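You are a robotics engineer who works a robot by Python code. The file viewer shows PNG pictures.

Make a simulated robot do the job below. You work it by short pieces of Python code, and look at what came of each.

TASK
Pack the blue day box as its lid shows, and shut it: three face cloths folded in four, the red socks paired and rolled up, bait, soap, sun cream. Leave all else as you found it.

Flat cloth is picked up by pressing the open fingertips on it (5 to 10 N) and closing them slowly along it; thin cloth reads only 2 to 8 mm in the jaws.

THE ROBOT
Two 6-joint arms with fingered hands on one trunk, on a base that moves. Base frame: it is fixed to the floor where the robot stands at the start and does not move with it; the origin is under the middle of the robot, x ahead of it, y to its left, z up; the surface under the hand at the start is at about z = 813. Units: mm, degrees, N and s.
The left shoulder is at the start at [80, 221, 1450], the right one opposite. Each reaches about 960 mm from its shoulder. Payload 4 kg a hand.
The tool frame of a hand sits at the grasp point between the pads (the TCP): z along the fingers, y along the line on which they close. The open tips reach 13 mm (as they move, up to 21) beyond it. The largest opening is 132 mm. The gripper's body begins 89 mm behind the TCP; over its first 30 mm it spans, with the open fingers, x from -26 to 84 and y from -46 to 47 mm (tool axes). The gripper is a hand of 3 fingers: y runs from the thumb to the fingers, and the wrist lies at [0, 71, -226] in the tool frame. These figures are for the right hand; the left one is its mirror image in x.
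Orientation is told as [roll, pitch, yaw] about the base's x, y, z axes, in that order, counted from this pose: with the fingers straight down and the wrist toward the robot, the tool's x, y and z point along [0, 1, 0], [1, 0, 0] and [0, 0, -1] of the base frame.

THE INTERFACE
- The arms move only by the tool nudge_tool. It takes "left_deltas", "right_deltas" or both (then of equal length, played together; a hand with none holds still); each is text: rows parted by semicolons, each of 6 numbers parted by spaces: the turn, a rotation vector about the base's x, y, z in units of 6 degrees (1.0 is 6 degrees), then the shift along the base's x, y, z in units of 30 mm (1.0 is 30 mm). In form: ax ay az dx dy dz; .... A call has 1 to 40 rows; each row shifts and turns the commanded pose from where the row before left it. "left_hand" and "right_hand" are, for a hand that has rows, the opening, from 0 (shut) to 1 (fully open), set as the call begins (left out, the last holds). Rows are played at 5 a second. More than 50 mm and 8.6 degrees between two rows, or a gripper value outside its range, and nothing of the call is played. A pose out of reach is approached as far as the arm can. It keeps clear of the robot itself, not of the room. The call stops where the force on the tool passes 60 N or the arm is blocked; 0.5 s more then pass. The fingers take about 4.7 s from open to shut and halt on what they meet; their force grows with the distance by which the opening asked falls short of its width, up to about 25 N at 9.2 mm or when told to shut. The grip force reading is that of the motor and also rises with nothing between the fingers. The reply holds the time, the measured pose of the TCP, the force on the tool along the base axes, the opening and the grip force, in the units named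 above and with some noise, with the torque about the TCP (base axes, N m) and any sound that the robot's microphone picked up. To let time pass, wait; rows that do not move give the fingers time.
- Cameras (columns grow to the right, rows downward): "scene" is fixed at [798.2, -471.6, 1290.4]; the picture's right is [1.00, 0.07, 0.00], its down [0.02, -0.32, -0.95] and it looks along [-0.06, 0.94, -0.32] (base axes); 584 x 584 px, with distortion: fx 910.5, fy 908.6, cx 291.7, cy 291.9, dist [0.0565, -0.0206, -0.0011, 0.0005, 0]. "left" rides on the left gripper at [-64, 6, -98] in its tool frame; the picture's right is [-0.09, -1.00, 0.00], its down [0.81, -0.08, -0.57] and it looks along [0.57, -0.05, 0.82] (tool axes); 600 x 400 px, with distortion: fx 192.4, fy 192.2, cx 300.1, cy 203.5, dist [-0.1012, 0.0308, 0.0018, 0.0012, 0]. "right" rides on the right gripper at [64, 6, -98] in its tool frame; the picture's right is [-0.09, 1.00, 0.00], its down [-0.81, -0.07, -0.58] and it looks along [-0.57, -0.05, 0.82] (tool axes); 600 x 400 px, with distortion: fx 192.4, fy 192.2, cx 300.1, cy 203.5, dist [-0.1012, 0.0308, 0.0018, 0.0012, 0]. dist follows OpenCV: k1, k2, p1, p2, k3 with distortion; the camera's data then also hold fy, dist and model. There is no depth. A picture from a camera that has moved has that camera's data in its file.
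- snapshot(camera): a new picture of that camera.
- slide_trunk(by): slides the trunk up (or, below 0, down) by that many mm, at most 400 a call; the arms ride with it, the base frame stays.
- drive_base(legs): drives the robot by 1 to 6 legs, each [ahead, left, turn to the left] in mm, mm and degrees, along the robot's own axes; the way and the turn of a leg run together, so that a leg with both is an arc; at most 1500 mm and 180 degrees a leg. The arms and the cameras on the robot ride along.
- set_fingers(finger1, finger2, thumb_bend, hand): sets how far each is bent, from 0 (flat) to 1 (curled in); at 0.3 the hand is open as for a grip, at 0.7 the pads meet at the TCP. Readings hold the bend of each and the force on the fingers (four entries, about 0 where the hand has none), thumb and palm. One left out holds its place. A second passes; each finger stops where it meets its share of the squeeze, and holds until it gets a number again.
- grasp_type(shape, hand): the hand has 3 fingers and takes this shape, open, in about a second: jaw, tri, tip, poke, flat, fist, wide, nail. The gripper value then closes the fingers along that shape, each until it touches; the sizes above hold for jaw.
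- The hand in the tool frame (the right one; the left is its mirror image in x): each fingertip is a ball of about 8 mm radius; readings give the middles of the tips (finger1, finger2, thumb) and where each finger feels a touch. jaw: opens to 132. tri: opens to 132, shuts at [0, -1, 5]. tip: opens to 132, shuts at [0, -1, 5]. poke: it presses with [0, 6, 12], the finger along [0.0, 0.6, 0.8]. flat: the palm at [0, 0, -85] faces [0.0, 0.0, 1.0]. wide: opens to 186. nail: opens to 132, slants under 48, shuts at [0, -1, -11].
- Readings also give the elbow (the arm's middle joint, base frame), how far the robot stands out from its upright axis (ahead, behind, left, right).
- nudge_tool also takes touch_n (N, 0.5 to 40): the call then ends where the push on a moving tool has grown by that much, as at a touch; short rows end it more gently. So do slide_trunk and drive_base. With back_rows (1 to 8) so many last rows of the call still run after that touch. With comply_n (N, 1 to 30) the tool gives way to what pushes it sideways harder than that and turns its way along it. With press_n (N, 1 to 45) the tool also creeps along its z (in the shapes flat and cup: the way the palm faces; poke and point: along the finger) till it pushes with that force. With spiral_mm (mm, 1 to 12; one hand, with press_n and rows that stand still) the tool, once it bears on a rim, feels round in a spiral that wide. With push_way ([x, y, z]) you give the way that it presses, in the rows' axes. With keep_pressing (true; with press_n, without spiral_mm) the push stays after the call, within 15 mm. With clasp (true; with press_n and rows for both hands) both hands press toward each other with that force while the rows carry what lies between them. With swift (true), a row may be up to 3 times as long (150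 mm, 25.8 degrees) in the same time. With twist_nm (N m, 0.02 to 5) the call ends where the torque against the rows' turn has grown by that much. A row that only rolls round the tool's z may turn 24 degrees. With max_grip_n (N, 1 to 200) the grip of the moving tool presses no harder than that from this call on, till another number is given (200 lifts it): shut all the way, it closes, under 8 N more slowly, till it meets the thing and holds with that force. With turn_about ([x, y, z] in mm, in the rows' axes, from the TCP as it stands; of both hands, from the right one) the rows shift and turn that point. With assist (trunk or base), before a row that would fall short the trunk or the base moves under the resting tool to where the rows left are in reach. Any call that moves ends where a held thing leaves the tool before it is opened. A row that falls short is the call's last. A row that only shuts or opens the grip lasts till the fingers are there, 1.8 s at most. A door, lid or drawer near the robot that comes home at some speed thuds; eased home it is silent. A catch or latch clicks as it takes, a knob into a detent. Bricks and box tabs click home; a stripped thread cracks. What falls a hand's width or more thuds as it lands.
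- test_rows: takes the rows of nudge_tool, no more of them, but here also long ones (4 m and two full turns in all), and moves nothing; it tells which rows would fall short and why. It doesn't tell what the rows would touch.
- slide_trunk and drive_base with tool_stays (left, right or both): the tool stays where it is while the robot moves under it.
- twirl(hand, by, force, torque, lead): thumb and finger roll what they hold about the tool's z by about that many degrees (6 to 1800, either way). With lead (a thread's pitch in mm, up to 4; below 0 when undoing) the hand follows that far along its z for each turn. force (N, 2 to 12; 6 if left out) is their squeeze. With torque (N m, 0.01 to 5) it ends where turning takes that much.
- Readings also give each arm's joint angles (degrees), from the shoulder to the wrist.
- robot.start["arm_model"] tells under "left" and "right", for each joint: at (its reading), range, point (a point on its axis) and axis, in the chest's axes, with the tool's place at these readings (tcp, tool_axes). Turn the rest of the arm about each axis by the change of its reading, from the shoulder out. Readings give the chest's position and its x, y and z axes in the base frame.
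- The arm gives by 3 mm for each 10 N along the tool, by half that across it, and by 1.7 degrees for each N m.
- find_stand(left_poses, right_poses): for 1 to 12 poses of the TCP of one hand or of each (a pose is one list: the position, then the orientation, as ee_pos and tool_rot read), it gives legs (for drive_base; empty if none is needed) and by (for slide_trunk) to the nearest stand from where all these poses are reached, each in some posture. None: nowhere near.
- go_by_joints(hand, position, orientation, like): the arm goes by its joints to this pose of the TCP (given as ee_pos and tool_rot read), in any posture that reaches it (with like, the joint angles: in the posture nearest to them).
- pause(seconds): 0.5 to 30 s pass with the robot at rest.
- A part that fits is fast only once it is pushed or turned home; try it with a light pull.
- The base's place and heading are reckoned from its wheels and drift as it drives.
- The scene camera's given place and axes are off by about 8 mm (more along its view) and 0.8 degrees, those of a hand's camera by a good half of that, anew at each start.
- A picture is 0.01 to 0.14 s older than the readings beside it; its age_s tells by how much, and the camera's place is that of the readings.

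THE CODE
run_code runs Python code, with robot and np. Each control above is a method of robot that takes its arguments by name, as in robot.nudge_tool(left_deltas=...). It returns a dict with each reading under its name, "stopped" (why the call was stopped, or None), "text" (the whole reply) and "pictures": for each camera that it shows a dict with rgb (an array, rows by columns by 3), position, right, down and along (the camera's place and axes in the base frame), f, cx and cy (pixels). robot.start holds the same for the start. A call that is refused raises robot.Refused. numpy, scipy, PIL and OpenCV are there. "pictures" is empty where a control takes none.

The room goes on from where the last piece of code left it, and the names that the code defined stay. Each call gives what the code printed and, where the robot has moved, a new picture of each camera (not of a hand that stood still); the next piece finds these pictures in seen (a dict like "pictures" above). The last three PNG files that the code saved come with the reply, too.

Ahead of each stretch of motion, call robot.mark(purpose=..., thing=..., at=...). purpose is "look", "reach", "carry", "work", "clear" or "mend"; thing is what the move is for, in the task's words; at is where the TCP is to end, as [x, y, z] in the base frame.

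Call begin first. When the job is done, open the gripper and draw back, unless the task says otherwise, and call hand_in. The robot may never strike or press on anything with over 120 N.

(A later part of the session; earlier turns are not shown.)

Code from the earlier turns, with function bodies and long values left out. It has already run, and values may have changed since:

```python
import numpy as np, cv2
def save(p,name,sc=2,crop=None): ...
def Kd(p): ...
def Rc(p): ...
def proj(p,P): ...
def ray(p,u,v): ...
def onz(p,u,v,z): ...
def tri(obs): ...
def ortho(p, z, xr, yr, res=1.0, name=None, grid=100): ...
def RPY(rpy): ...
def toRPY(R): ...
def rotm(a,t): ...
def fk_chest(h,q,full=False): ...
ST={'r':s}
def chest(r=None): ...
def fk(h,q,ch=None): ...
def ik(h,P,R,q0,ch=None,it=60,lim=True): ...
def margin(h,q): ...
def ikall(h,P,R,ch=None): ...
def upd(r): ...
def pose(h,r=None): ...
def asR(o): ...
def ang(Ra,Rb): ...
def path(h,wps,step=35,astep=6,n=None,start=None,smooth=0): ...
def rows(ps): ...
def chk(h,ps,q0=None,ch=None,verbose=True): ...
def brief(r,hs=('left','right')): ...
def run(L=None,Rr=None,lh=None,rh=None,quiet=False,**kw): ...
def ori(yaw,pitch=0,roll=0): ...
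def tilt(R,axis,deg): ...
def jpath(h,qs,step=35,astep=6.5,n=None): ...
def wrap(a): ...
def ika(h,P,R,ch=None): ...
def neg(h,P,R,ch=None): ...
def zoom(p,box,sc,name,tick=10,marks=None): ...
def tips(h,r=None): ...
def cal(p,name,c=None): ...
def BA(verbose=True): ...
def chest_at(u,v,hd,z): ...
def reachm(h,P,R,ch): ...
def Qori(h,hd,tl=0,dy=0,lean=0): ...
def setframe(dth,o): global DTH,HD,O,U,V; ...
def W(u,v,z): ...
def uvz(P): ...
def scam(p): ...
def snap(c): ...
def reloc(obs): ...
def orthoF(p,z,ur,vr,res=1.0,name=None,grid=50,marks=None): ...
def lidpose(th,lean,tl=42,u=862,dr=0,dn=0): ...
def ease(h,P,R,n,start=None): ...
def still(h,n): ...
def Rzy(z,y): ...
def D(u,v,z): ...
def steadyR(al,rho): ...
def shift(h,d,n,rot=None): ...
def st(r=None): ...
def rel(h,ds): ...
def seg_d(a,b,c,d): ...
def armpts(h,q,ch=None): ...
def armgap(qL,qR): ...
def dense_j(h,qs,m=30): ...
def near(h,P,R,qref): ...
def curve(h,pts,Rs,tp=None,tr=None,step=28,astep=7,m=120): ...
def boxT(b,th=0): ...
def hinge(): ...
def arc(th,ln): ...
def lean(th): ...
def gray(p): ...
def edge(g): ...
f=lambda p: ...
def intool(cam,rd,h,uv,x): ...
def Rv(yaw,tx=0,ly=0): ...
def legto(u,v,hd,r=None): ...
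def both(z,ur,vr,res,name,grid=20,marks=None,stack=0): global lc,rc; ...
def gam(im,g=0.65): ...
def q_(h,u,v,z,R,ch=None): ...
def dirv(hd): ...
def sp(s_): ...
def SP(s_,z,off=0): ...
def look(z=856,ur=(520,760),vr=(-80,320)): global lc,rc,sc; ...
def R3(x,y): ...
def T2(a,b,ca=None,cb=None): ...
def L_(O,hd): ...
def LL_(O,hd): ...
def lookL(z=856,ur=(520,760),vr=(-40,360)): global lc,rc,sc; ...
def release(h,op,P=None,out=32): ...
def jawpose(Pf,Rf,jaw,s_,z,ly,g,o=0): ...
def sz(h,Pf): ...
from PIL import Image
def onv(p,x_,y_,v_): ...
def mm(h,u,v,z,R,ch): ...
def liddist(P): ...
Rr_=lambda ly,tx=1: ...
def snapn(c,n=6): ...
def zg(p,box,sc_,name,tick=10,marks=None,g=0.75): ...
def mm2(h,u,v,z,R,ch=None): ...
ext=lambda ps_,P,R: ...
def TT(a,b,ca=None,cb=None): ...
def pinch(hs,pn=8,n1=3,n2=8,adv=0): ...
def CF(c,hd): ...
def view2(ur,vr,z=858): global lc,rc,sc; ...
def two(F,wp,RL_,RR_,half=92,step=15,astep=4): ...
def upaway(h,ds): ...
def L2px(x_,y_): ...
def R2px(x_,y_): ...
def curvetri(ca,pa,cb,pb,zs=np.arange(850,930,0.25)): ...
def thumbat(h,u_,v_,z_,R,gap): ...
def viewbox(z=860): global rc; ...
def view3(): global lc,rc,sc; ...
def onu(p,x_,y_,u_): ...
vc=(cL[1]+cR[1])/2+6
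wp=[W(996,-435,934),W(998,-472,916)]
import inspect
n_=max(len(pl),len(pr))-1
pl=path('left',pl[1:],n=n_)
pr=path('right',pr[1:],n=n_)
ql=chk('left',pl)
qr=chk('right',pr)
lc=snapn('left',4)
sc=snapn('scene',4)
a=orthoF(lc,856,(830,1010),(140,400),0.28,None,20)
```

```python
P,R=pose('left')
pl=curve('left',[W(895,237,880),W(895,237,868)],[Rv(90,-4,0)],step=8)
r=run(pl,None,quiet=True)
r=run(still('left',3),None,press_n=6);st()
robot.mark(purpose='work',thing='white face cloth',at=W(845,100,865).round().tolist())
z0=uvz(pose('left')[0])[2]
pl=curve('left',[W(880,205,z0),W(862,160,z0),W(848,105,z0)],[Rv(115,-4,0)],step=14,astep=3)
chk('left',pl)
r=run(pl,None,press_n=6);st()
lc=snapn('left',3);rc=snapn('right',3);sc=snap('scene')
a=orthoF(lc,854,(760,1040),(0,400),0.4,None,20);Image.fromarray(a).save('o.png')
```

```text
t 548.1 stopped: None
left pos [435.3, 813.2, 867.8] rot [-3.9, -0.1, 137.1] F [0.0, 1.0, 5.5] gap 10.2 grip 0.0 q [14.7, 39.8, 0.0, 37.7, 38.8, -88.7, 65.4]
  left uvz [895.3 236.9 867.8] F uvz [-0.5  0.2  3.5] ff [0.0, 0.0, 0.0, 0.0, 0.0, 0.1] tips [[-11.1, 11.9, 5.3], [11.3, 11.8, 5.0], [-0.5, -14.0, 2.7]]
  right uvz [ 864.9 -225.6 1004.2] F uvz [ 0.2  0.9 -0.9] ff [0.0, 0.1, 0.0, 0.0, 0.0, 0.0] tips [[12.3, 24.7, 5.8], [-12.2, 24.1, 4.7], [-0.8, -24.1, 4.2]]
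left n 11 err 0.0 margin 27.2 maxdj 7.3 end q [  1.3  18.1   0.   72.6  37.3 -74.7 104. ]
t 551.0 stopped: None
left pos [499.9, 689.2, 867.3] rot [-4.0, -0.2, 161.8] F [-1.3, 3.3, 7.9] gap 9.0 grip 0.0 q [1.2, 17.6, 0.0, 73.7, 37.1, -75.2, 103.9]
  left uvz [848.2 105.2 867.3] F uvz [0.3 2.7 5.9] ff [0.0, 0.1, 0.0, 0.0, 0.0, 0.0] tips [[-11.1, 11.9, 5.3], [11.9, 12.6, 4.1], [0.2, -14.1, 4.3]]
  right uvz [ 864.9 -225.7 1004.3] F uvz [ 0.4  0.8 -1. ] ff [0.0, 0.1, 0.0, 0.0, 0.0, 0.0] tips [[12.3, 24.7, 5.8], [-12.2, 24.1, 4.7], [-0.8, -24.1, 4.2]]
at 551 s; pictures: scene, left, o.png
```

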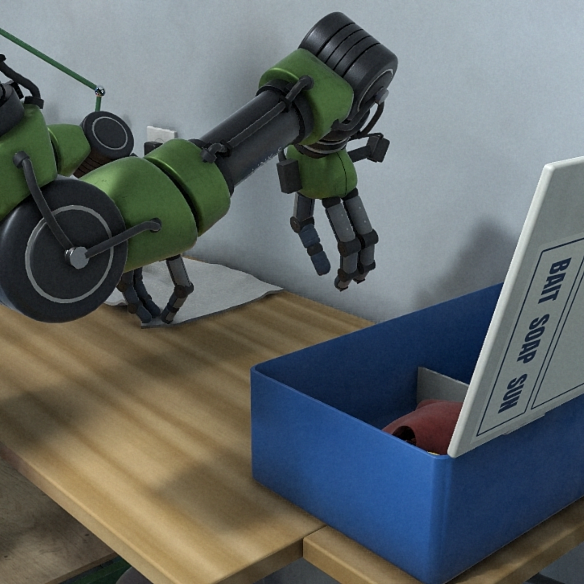

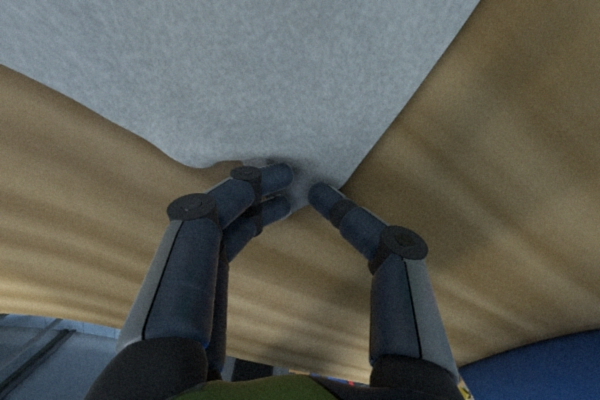

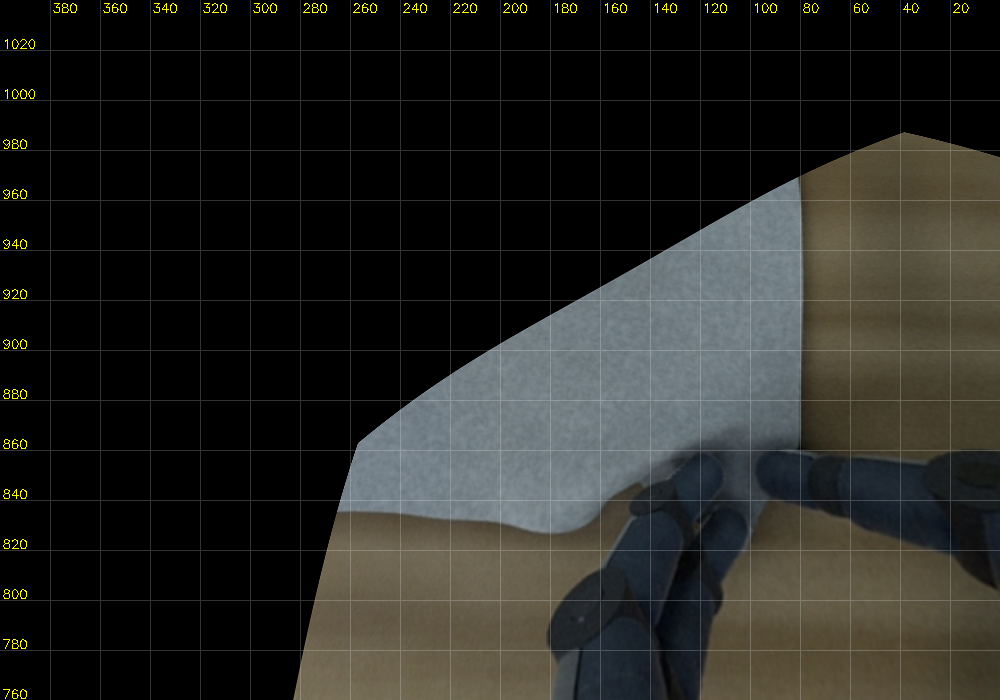

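```python
z0=uvz(pose('left')[0])[2]
pl=curve('left',[W(820,60,z0),W(780,0,z0)],[Rv(130,-4,0)],step=14,astep=3)
ql=chk('left',pl)
print([round(armgap(a,ST['r']['right_joint angles'])) for a in ql])
for a in [(780,200,869,Rv(95,-3,0)),(780,200,869,Rv(102,-3,0))]:print(q_('left',*a))
for a in [(780,6,869,Rv(-90,3,0)),(780,6,869,Rv(-82,3,0))]:print(q_('right',*a))
import re
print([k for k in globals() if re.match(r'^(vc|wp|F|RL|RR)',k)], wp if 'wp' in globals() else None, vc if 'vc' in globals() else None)
```

```text
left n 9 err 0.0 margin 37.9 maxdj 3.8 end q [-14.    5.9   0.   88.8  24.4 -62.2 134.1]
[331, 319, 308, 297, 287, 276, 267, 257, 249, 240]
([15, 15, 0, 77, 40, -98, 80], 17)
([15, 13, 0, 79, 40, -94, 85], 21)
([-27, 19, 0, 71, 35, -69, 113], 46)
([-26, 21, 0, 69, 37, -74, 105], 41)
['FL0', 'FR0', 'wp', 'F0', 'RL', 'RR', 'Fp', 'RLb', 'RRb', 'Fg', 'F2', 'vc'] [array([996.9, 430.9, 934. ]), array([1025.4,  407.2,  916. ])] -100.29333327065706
at 551 s; pictures: none, as the robot has not moved
```

```python
robot.mark(purpose='work',thing='white face cloth',at=W(780,0,867).round().tolist())
r=run(pl,None,press_n=6);st()
lc=snapn('left',3);rc=snapn('right',3);sc=snap('scene')
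a=orthoF(lc,853,(680,1040),(-100,320),0.45,None,20);b=orthoF(rc,853,(680,1040),(-100,320),0.45,None,20);Image.fromarray(np.concatenate([a,b],1)).save('o.png')
```

```text
t 553.5 stopped: None
left pos [531.3, 568.6, 867.2] rot [-4.6, -0.1, 177.2] F [-0.7, 3.8, 10.4] gap 8.5 grip 0.1 q [-14.5, 5.3, 0.0, 89.9, 23.6, -62.0, 134.5]
  left uvz [781.    0.3 867.2] F uvz [1.1 2.6 8.4] ff [0.0, 0.0, 0.0, 0.0, 0.1, 0.0] tips [[-12.4, 13.0, 4.7], [12.6, 11.9, 5.6], [0.2, -14.1, 4.3]]
  right uvz [ 864.8 -225.9 1004.2] F uvz [ 0.3  0.8 -1. ] ff [0.0, 0.0, 0.0, 0.1, 0.1, 0.1] tips [[12.3, 24.7, 5.8], [-12.2, 24.1, 4.7], [-0.8, -24.1, 4.2]]
at 553 s; pictures: scene, left, o.png
```

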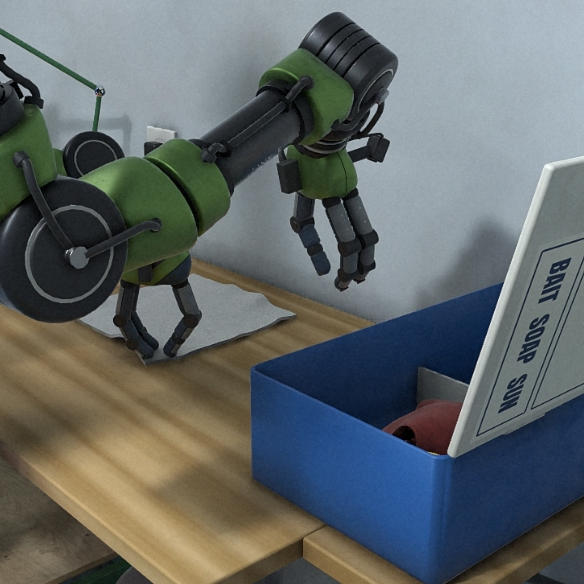

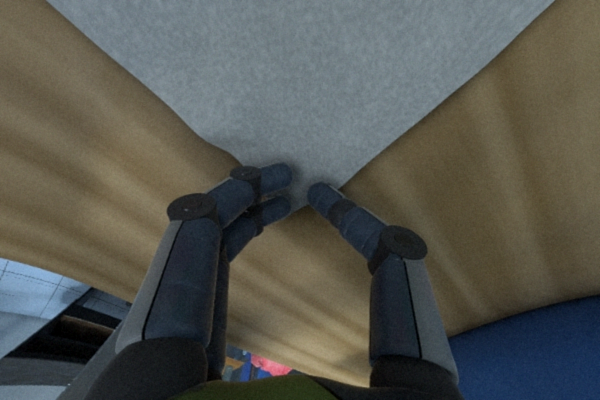

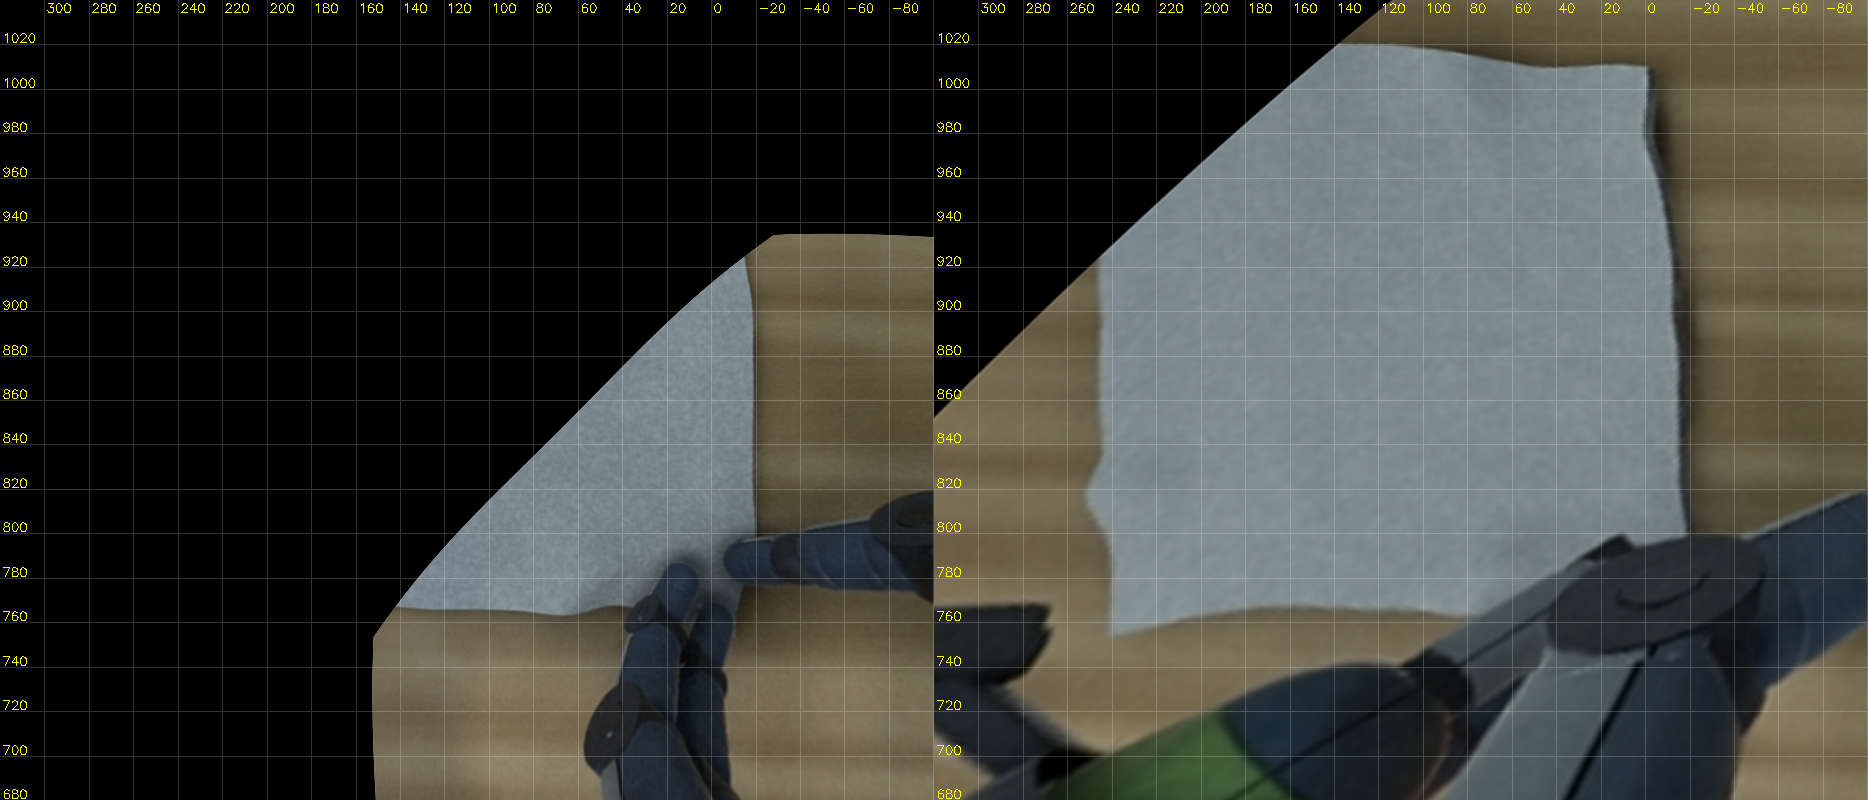

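```python
robot.mark(purpose='reach',thing='white face cloth',at=W(779,16,869).round().tolist())
pl=curve('left',[W(781,4,886),W(780,50,912),W(779,140,918),W(778,207,897)],[Rv(95,-3,0)],step=17,astep=3.5)
pr=curve('right',[W(825,-150,985),W(790,-45,935),W(778,14,897)],[Rv(-90,3,0)],step=17,astep=3.5)
n_=max(len(pl),len(pr))-1
pl=path('left',pl[1:],n=n_);pr=path('right',pr[1:],n=n_)
ql=chk('left',pl);qr=chk('right',pr);g_=[round(armgap(a,b)) for a,b in zip(ql,qr)];print(g_)
assert min(g_)>110
r=run(pl,pr,lh=0.24,rh=0.24);st()
lc=snapn('left',3);rc=snapn('right',3);sc=snap('scene')
a=orthoF(lc,853,(720,860),(140,280),0.2,None,10);b=orthoF(rc,853,(720,860),(-60,80),0.2,None,10);Image.fromarray(np.concatenate([a,b],1)).save('o.png')
```

```text
left n 17 err 0.0 margin 13.0 maxdj 3.5 end q [  15.6   14.8    0.    82.1   40.4 -102.    82. ]
right n 17 err 0.0 margin 22.7 maxdj 3.3 end q [-28.   19.5   0.   75.5  33.6 -72.6 116.4]
[240, 225, 214, 208, 204, 201, 199, 197, 196, 195, 195, 194, 194, 194, 194, 194, 193, 192]
t 557.4 stopped: None
left pos [376.4, 705.6, 893.4] rot [-2.7, 0.3, 142.7] F [-0.4, 0.6, 1.7] gap 32.0 grip 0.1 q [15.7, 13.8, 0.0, 83.3, 40.6, -102.1, 82.5]
right pos [518.5, 576.4, 897.5] rot [2.9, -0.3, -42.8] F [0.3, 0.3, -0.6] gap 31.0 grip 0.1 q [-28.3, 18.8, 0.0, 77.1, 33.1, -73.1, 117.2]
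  left uvz [776.3 207.  893.4] F uvz [-1.1  0.3 -0.3] ff [0.0, 0.1, 0.1, 0.0, 0.0, 0.0] tips [[-11.7, 23.4, 4.5], [11.5, 23.6, 5.0], [-0.2, -24.6, 3.9]]
  right uvz [778.   15.  897.5] F uvz [ 0.6  1.  -1.4] ff [0.1, 0.0, 0.0, 0.0, 0.0, 0.1] tips [[12.3, 24.7, 5.8], [-12.2, 24.1, 4.7], [-0.8, -24.1, 4.2]]
at 557 s; pictures: scene, right, left, o.png
```

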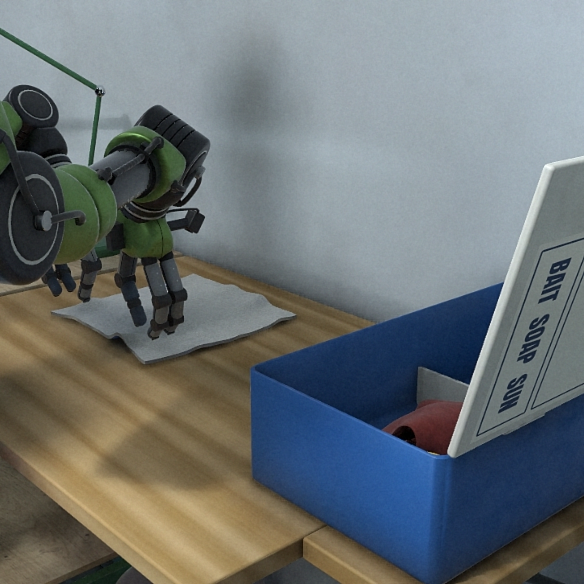

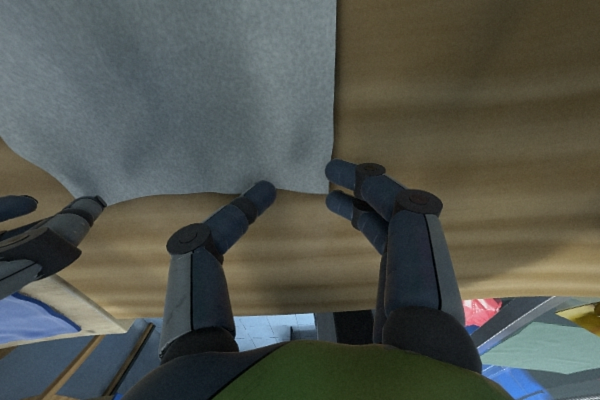

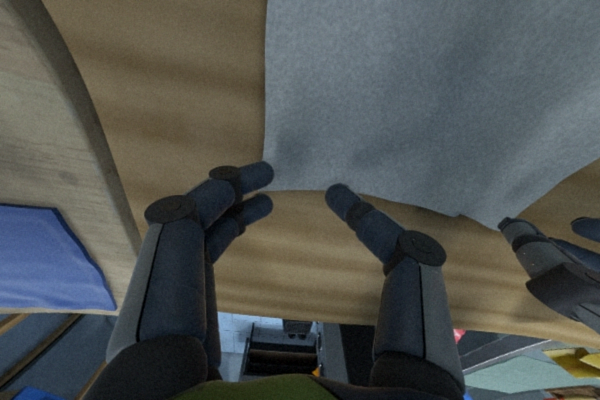

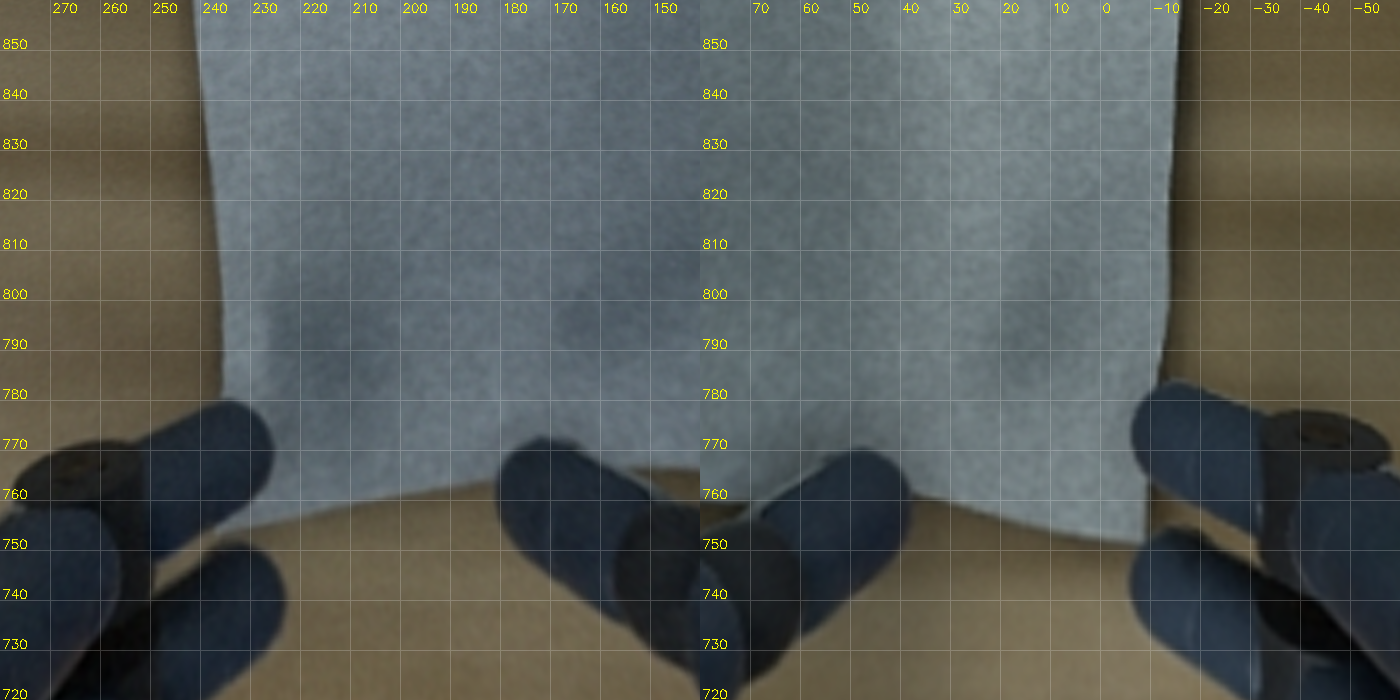

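```python
pl=curve('left',[W(779,203,880),W(779.5,202.5,870)],[Rv(96,-3,0)],step=7)
pr=curve('right',[W(777.5,22,880),W(777.5,23.5,869.5)],[Rv(-96,3,0)],step=7)
n_=max(len(pl),len(pr))-1
pl=path('left',pl[1:],n=n_);pr=path('right',pr[1:],n=n_)
r=run(pl,pr,quiet=True)
r=pinch('both',pn=8,n1=3,n2=6,adv=-14)
lc=snapn('left',2);rc=snapn('right',2)
im=np.concatenate([gam(lc['rgb'][60:280,180:480]),gam(rc['rgb'][60:280,140:440])],1);Image.fromarray(im).resize((1800,660),Image.LANCZOS).save('z1.png')
```

```text
pressed [('left', [779.6, 202.3, 867.8]), ('right', [778.2, 24.0, 867.4])] None
t 561.9 stopped: None
left pos [393.4, 697.1, 868.1] rot [-3.1, -0.2, 142.8] F [-2.4, 1.9, 8.7] gap 0.0 grip 17.2 q [13.3, 13.8, 0.0, 79.0, 39.9, -96.8, 81.3]
right pos [504.3, 592.7, 867.6] rot [3.4, 0.3, -48.5] F [0.9, -0.3, 8.6] gap 0.0 grip 24.9 q [-30.6, 20.4, 0.0, 69.3, 31.7, -63.1, 120.6]
  left uvz [781.6 188.8 868.1] F uvz [-1.5  2.6  6.7] ff [0.0, 0.1, 0.0, 0.0, 0.0, 0.0] tips [[-11.8, 8.6, 5.7], [12.3, 8.0, 5.4], [-0.4, -9.9, 5.1]]
  right uvz [780.3  36.5 867.6] F uvz [0.6 0.1 7.8] ff [0.0, 0.1, 0.1, 0.1, 0.0, 0.0] tips [[11.6, 7.1, 5.3], [-11.4, 8.8, 4.7], [0.4, -9.5, 3.8]]
at 562 s; pictures: scene, right, left, z1.png
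```

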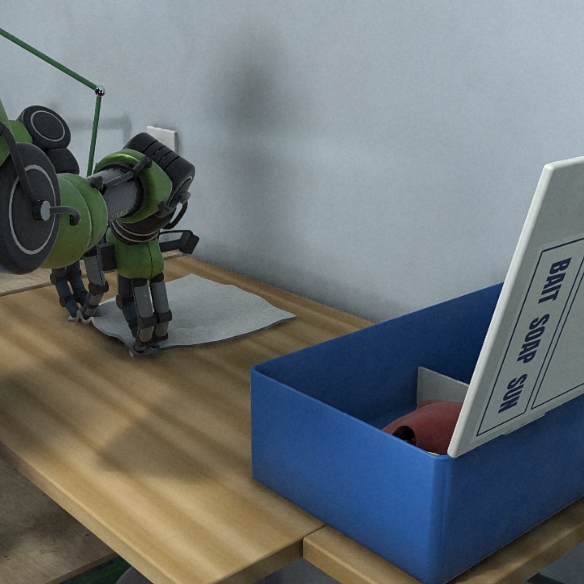

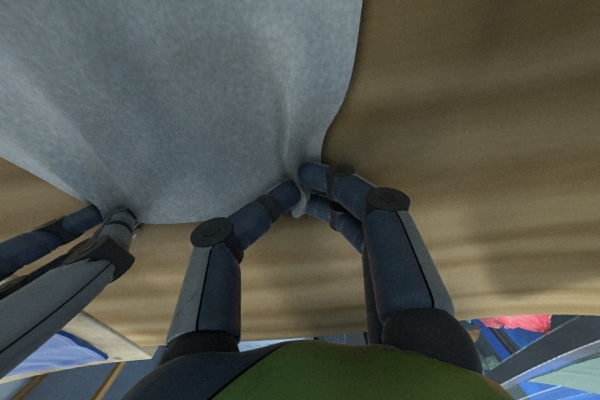

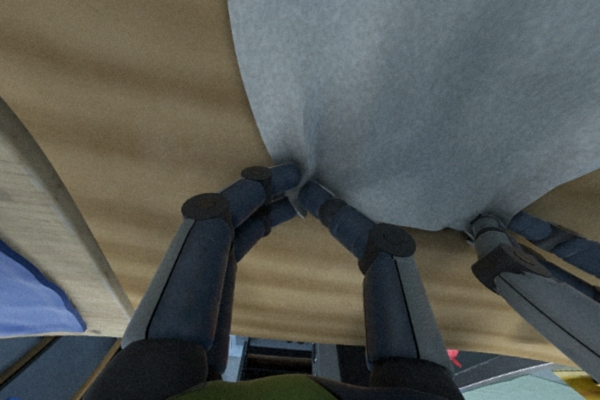

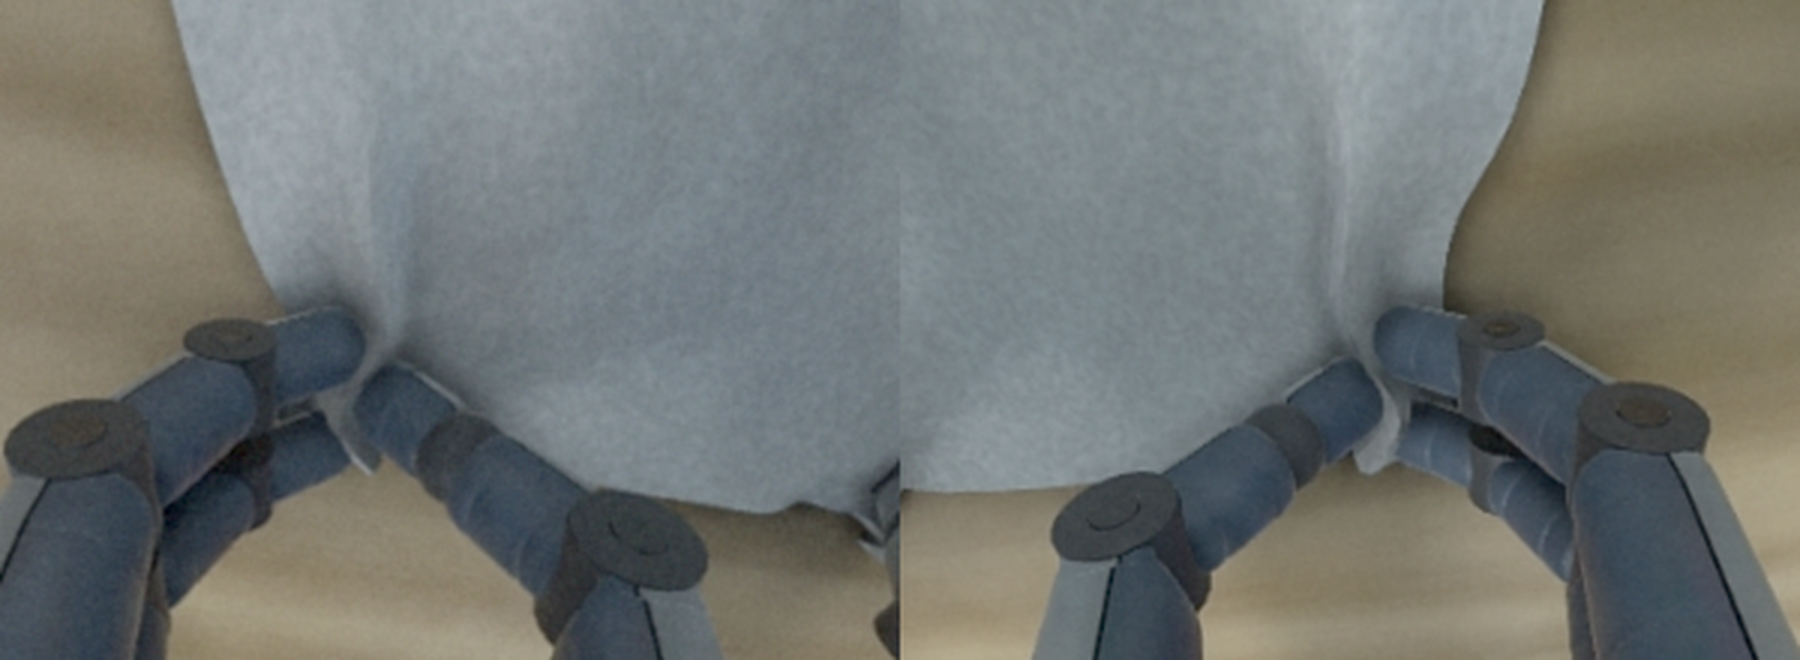

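```python
robot.mark(purpose='work',thing='white face cloth',at=W(745,-24,1096).round().tolist())
vc=60
cs=[(781,112,890,77),(778,104,950,81),(765,82,1030,83),(745,vc,1096,84)]
pl=curve('left',[W(u_,v_+h_,z_) for u_,v_,z_,h_ in cs],[Rv(94,-18,0)],step=16,astep=4)
pr=curve('right',[W(u_,v_-h_,z_) for u_,v_,z_,h_ in cs],[Rv(-93,16,0)],step=16,astep=4)
n_=max(len(pl),len(pr))-1
pl=path('left',pl[1:],n=n_);pr=path('right',pr[1:],n=n_)
ql=chk('left',pl);qr=chk('right',pr);g_=[round(armgap(a,b)) for a,b in zip(ql,qr)];print(g_)
assert min(g_)>110
r=run(pl,pr);st()
lc=snapn('left',2);rc=snapn('right',2);sc=snap('scene')
zg(sc,(20,140,320,420),3.5,'z3.png',tick=20)
```

```text
left n 16 err 0.0 margin 1.4 maxdj 3.5 end q [  10.2    8.9    0.   123.6   47.3 -113.6  101.1]
right n 16 err 0.0 margin 21.2 maxdj 3.5 end q [-30.   14.4   0.  116.3  23.2 -93.8 129.9]
[151, 152, 153, 155, 157, 159, 160, 161, 162, 162, 162, 163, 163, 163, 164, 164, 164]
t 566.0 stopped: None
left pos [401.9, 638.0, 1092.0] rot [-17.5, 0.1, 141.6] F [2.3, -1.1, 1.9] gap 0.0 grip 24.5 q [10.0, 8.0, 0.0, 124.7, 47.1, -113.6, 101.8]
right pos [523.5, 525.2, 1091.6] rot [15.6, 0.1, -46.0] F [-2.9, 3.0, -1.2] gap 0.5 grip 25.6 q [-30.3, 13.5, 0.0, 117.4, 23.1, -93.6, 130.5]
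  left uvz [ 744.   142.4 1092. ] F uvz [-0.5 -2.9 -0.1] ff [0.1, 0.0, 0.0, 0.1, 0.0, 0.0] tips [[-12.1, 7.5, 6.4], [11.6, 6.5, 5.8], [0.2, -7.2, 3.6]]
  right uvz [ 743.8  -23.4 1091.6] F uvz [ 0.4  5.1 -2. ] ff [0.1, 0.0, 0.1, 0.0, 0.1, 0.0] tips [[11.8, 6.2, 5.7], [-12.4, 6.6, 4.1], [0.0, -7.1, 3.0]]
at 568 s; pictures: scene, right, left, z3.png
```

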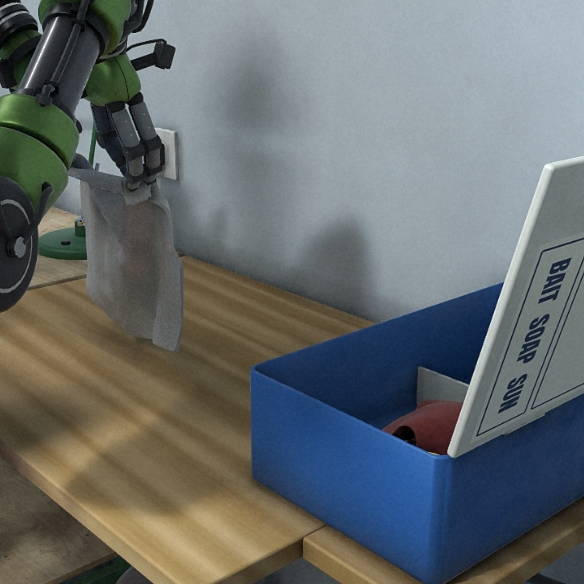

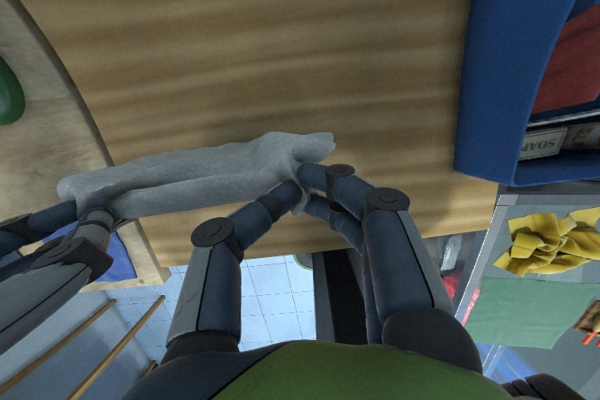

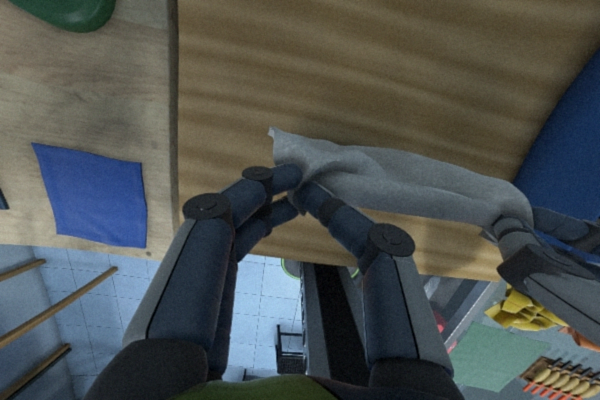

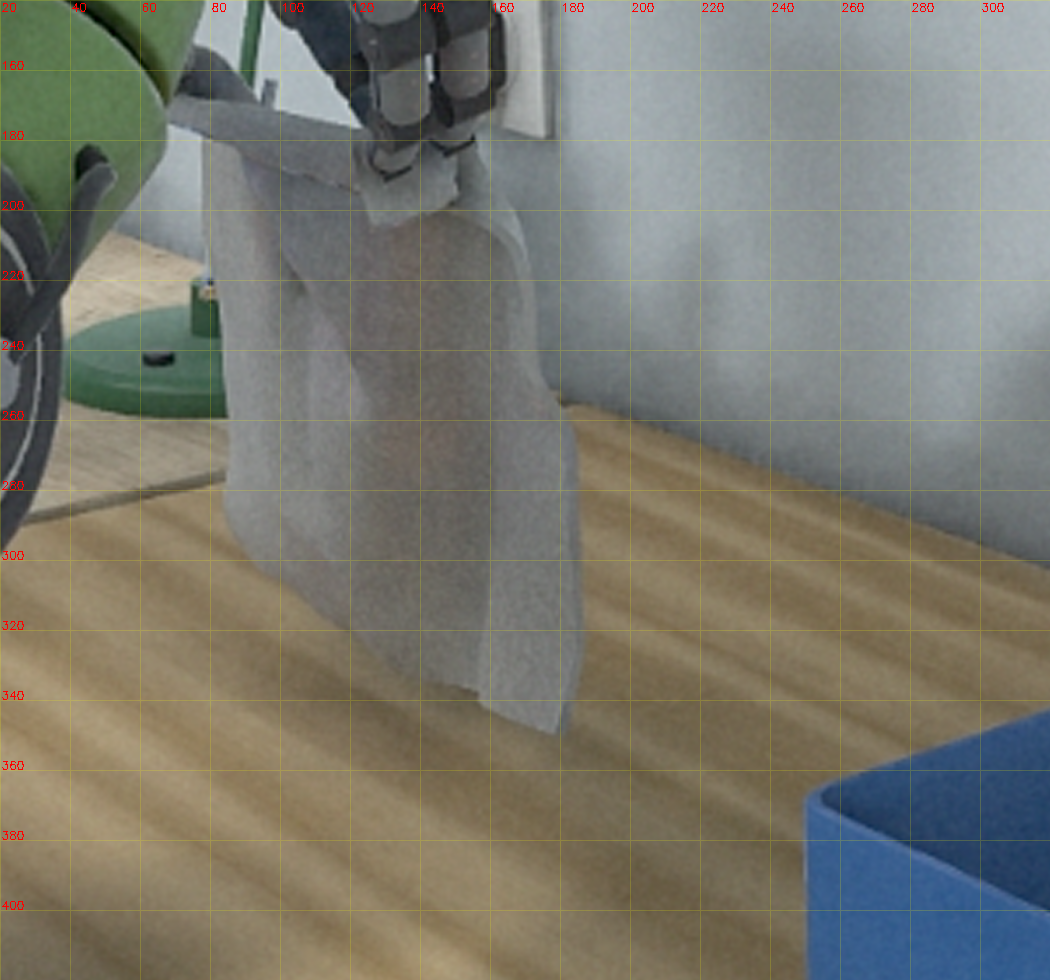

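```python
robot.mark(purpose='work',thing='white face cloth',at=W(915,vc-81,962).round().tolist())
Fw=CF((0,vc),0)
pl,pr=two(Fw,[(758,1068),(815,1052),(872,1012),(915,962)],[Rv(94,-10,0)],[Rv(-93,10,0)],half=81)
r=run(pl,pr);st()
view2((700,1000),(-100,220))
```

```text
right n 15 err 0.0 margin 21.6 maxdj 4.8 end q [-19.7  33.7   0.   63.1  33.1 -72.1 109.1]
left n 15 err 0.0 margin 1.7 maxdj 4.8 end q [  5.4  30.8   0.   68.1  40.7 -92.2  85.8]
t 572.0 stopped: None
left pos [518.9, 763.4, 962.1] rot [-10.2, 0.3, 141.0] F [0.8, 0.2, 1.5] gap 0.0 grip 25.4 q [5.6, 29.6, 0.0, 70.5, 41.0, -93.0, 86.0]
right pos [638.3, 653.1, 960.9] rot [10.0, -0.2, -45.5] F [-0.4, 1.0, 0.3] gap 0.5 grip 25.2 q [-19.9, 32.8, 0.0, 65.2, 32.8, -73.0, 109.5]
  left uvz [915.5 141.7 962.1] F uvz [-0.5 -0.9 -0.5] ff [0.0, 0.1, 0.0, 0.1, 0.0, 0.0] tips [[-12.1, 7.5, 6.4], [11.6, 6.5, 5.8], [0.2, -7.2, 3.6]]
  right uvz [915.6 -20.9 960.9] F uvz [ 0.6  2.  -0.5] ff [0.0, 0.0, 0.0, 0.0, 0.1, 0.0] tips [[11.8, 6.2, 5.7], [-12.4, 6.6, 4.1], [0.0, -7.1, 3.0]]
at 572 s; pictures: scene, right, left, z1.png, o.png, z3.png
```

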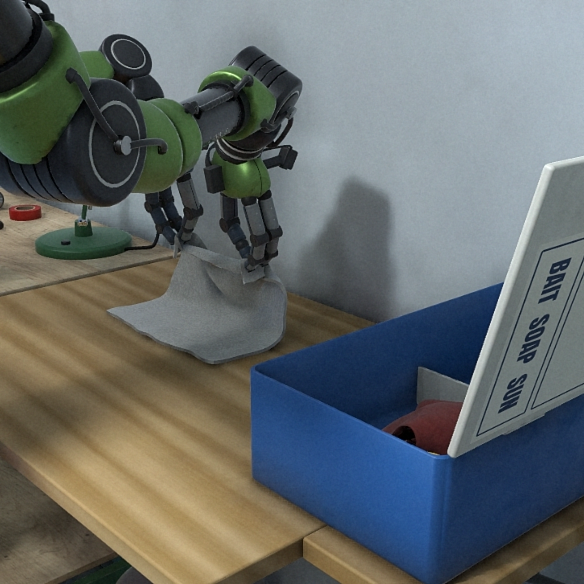

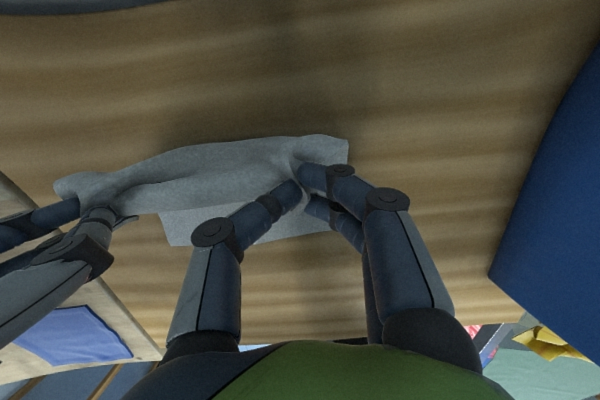

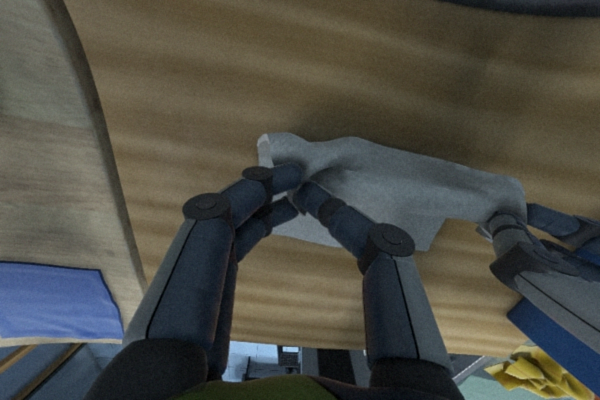

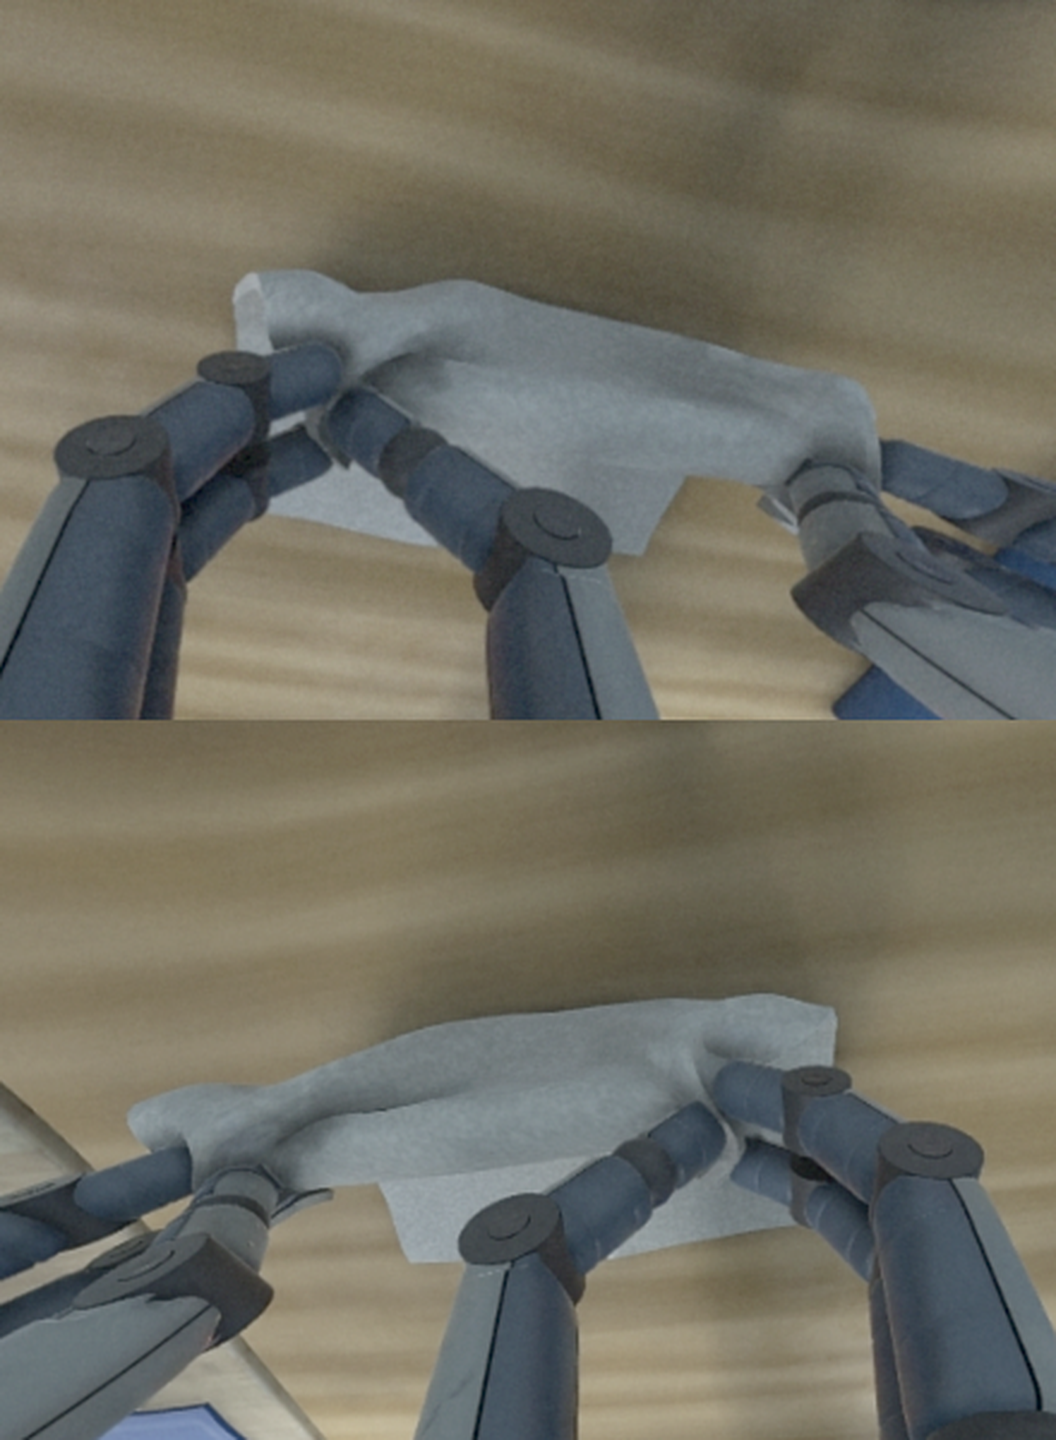

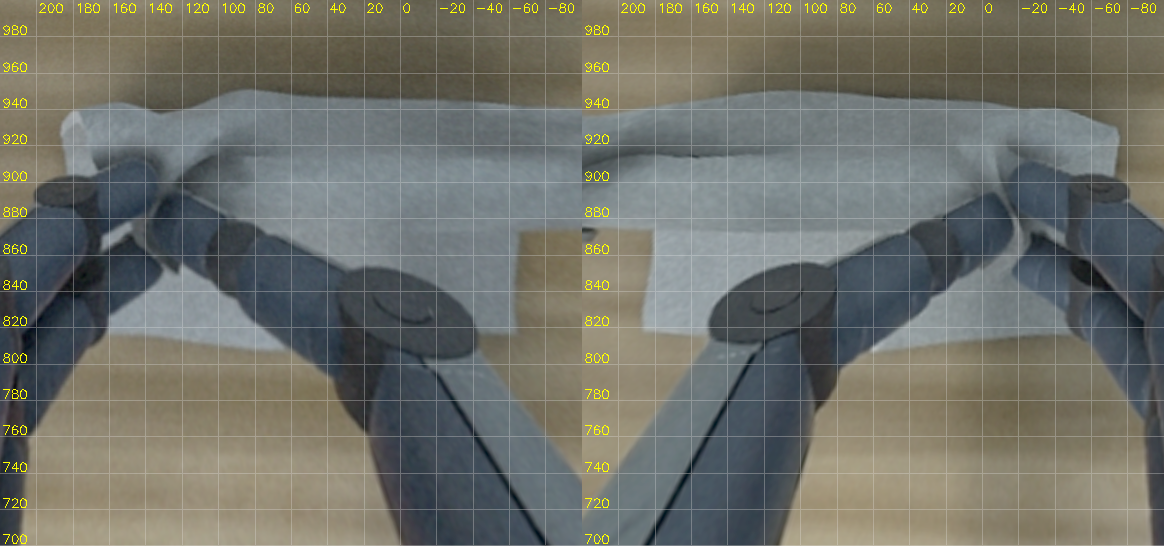

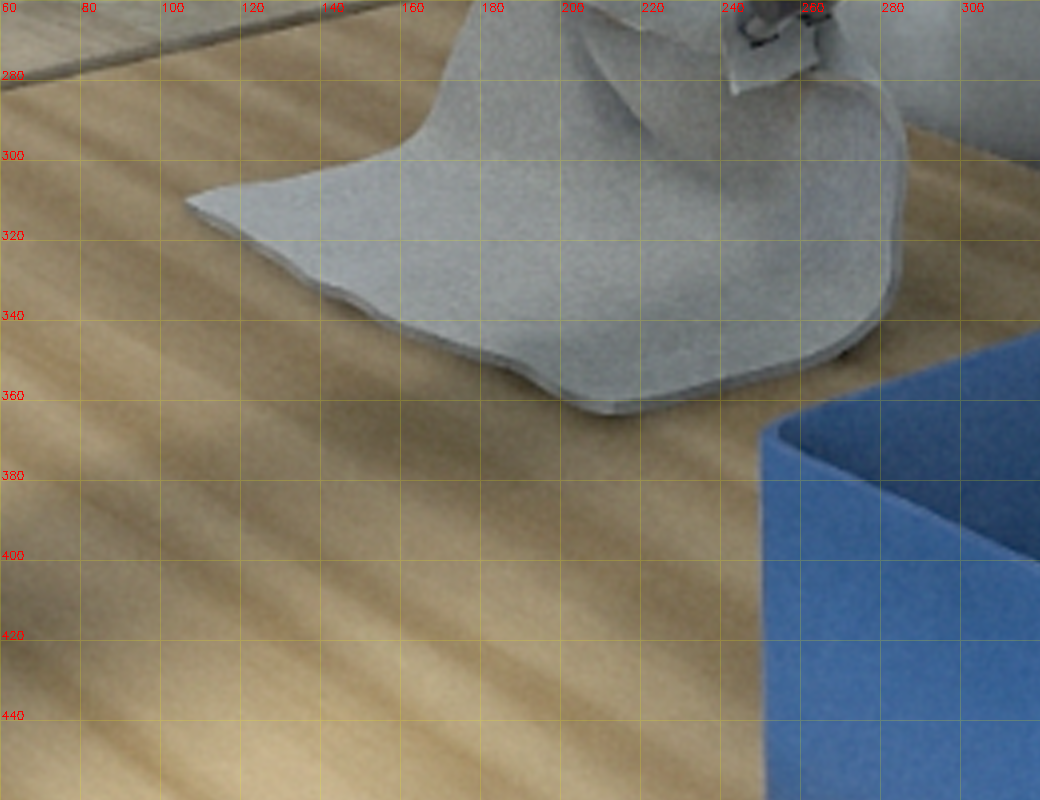

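```python
robot.mark(purpose='work',thing='white face cloth',at=W(836,vc-81,896).round().tolist())
Fw=CF((0,61),0)
pl,pr=two(Fw,[(897,948),(864,922),(837,896)],[Rv(94,-3,0)],[Rv(-93,3,0)],half=81,step=11)
r=run(pl,pr);st()
view2((760,980),(-100,220))
```

```text
right n 10 err 0.0 margin 42.2 maxdj 1.8 end q [-21.9  24.9   0.   67.2  35.2 -71.9 112. ]
left n 10 err 0.0 margin 20.4 maxdj 1.8 end q [  6.6  21.5   0.   72.4  40.2 -94.5  86.1]
t 574.7 stopped: None
left pos [465.7, 706.1, 895.9] rot [-3.2, 0.0, 141.1] F [0.4, 0.4, 1.8] gap 0.0 grip 25.5 q [6.5, 20.9, 0.0, 73.7, 40.2, -94.8, 86.2]
right pos [584.2, 595.7, 896.8] rot [3.0, -0.1, -45.8] F [0.0, 1.2, 0.1] gap 0.5 grip 25.3 q [-22.0, 24.3, 0.0, 68.7, 34.9, -72.5, 112.5]
  left uvz [837.3 141.8 895.9] F uvz [-0.7 -0.5 -0.2] ff [0.0, 0.1, 0.0, 0.0, 0.1, 0.0] tips [[-12.1, 7.5, 6.4], [11.6, 6.5, 5.8], [0.2, -7.2, 3.6]]
  right uvz [836.8 -20.1 896.8] F uvz [ 1.1  1.8 -0.7] ff [0.0, 0.0, 0.1, 0.1, 0.1, 0.0] tips [[11.8, 6.2, 5.7], [-12.4, 6.6, 4.1], [0.0, -7.1, 3.0]]
at 575 s; pictures: scene, right, left, z1.png, o.png, z3.png
```

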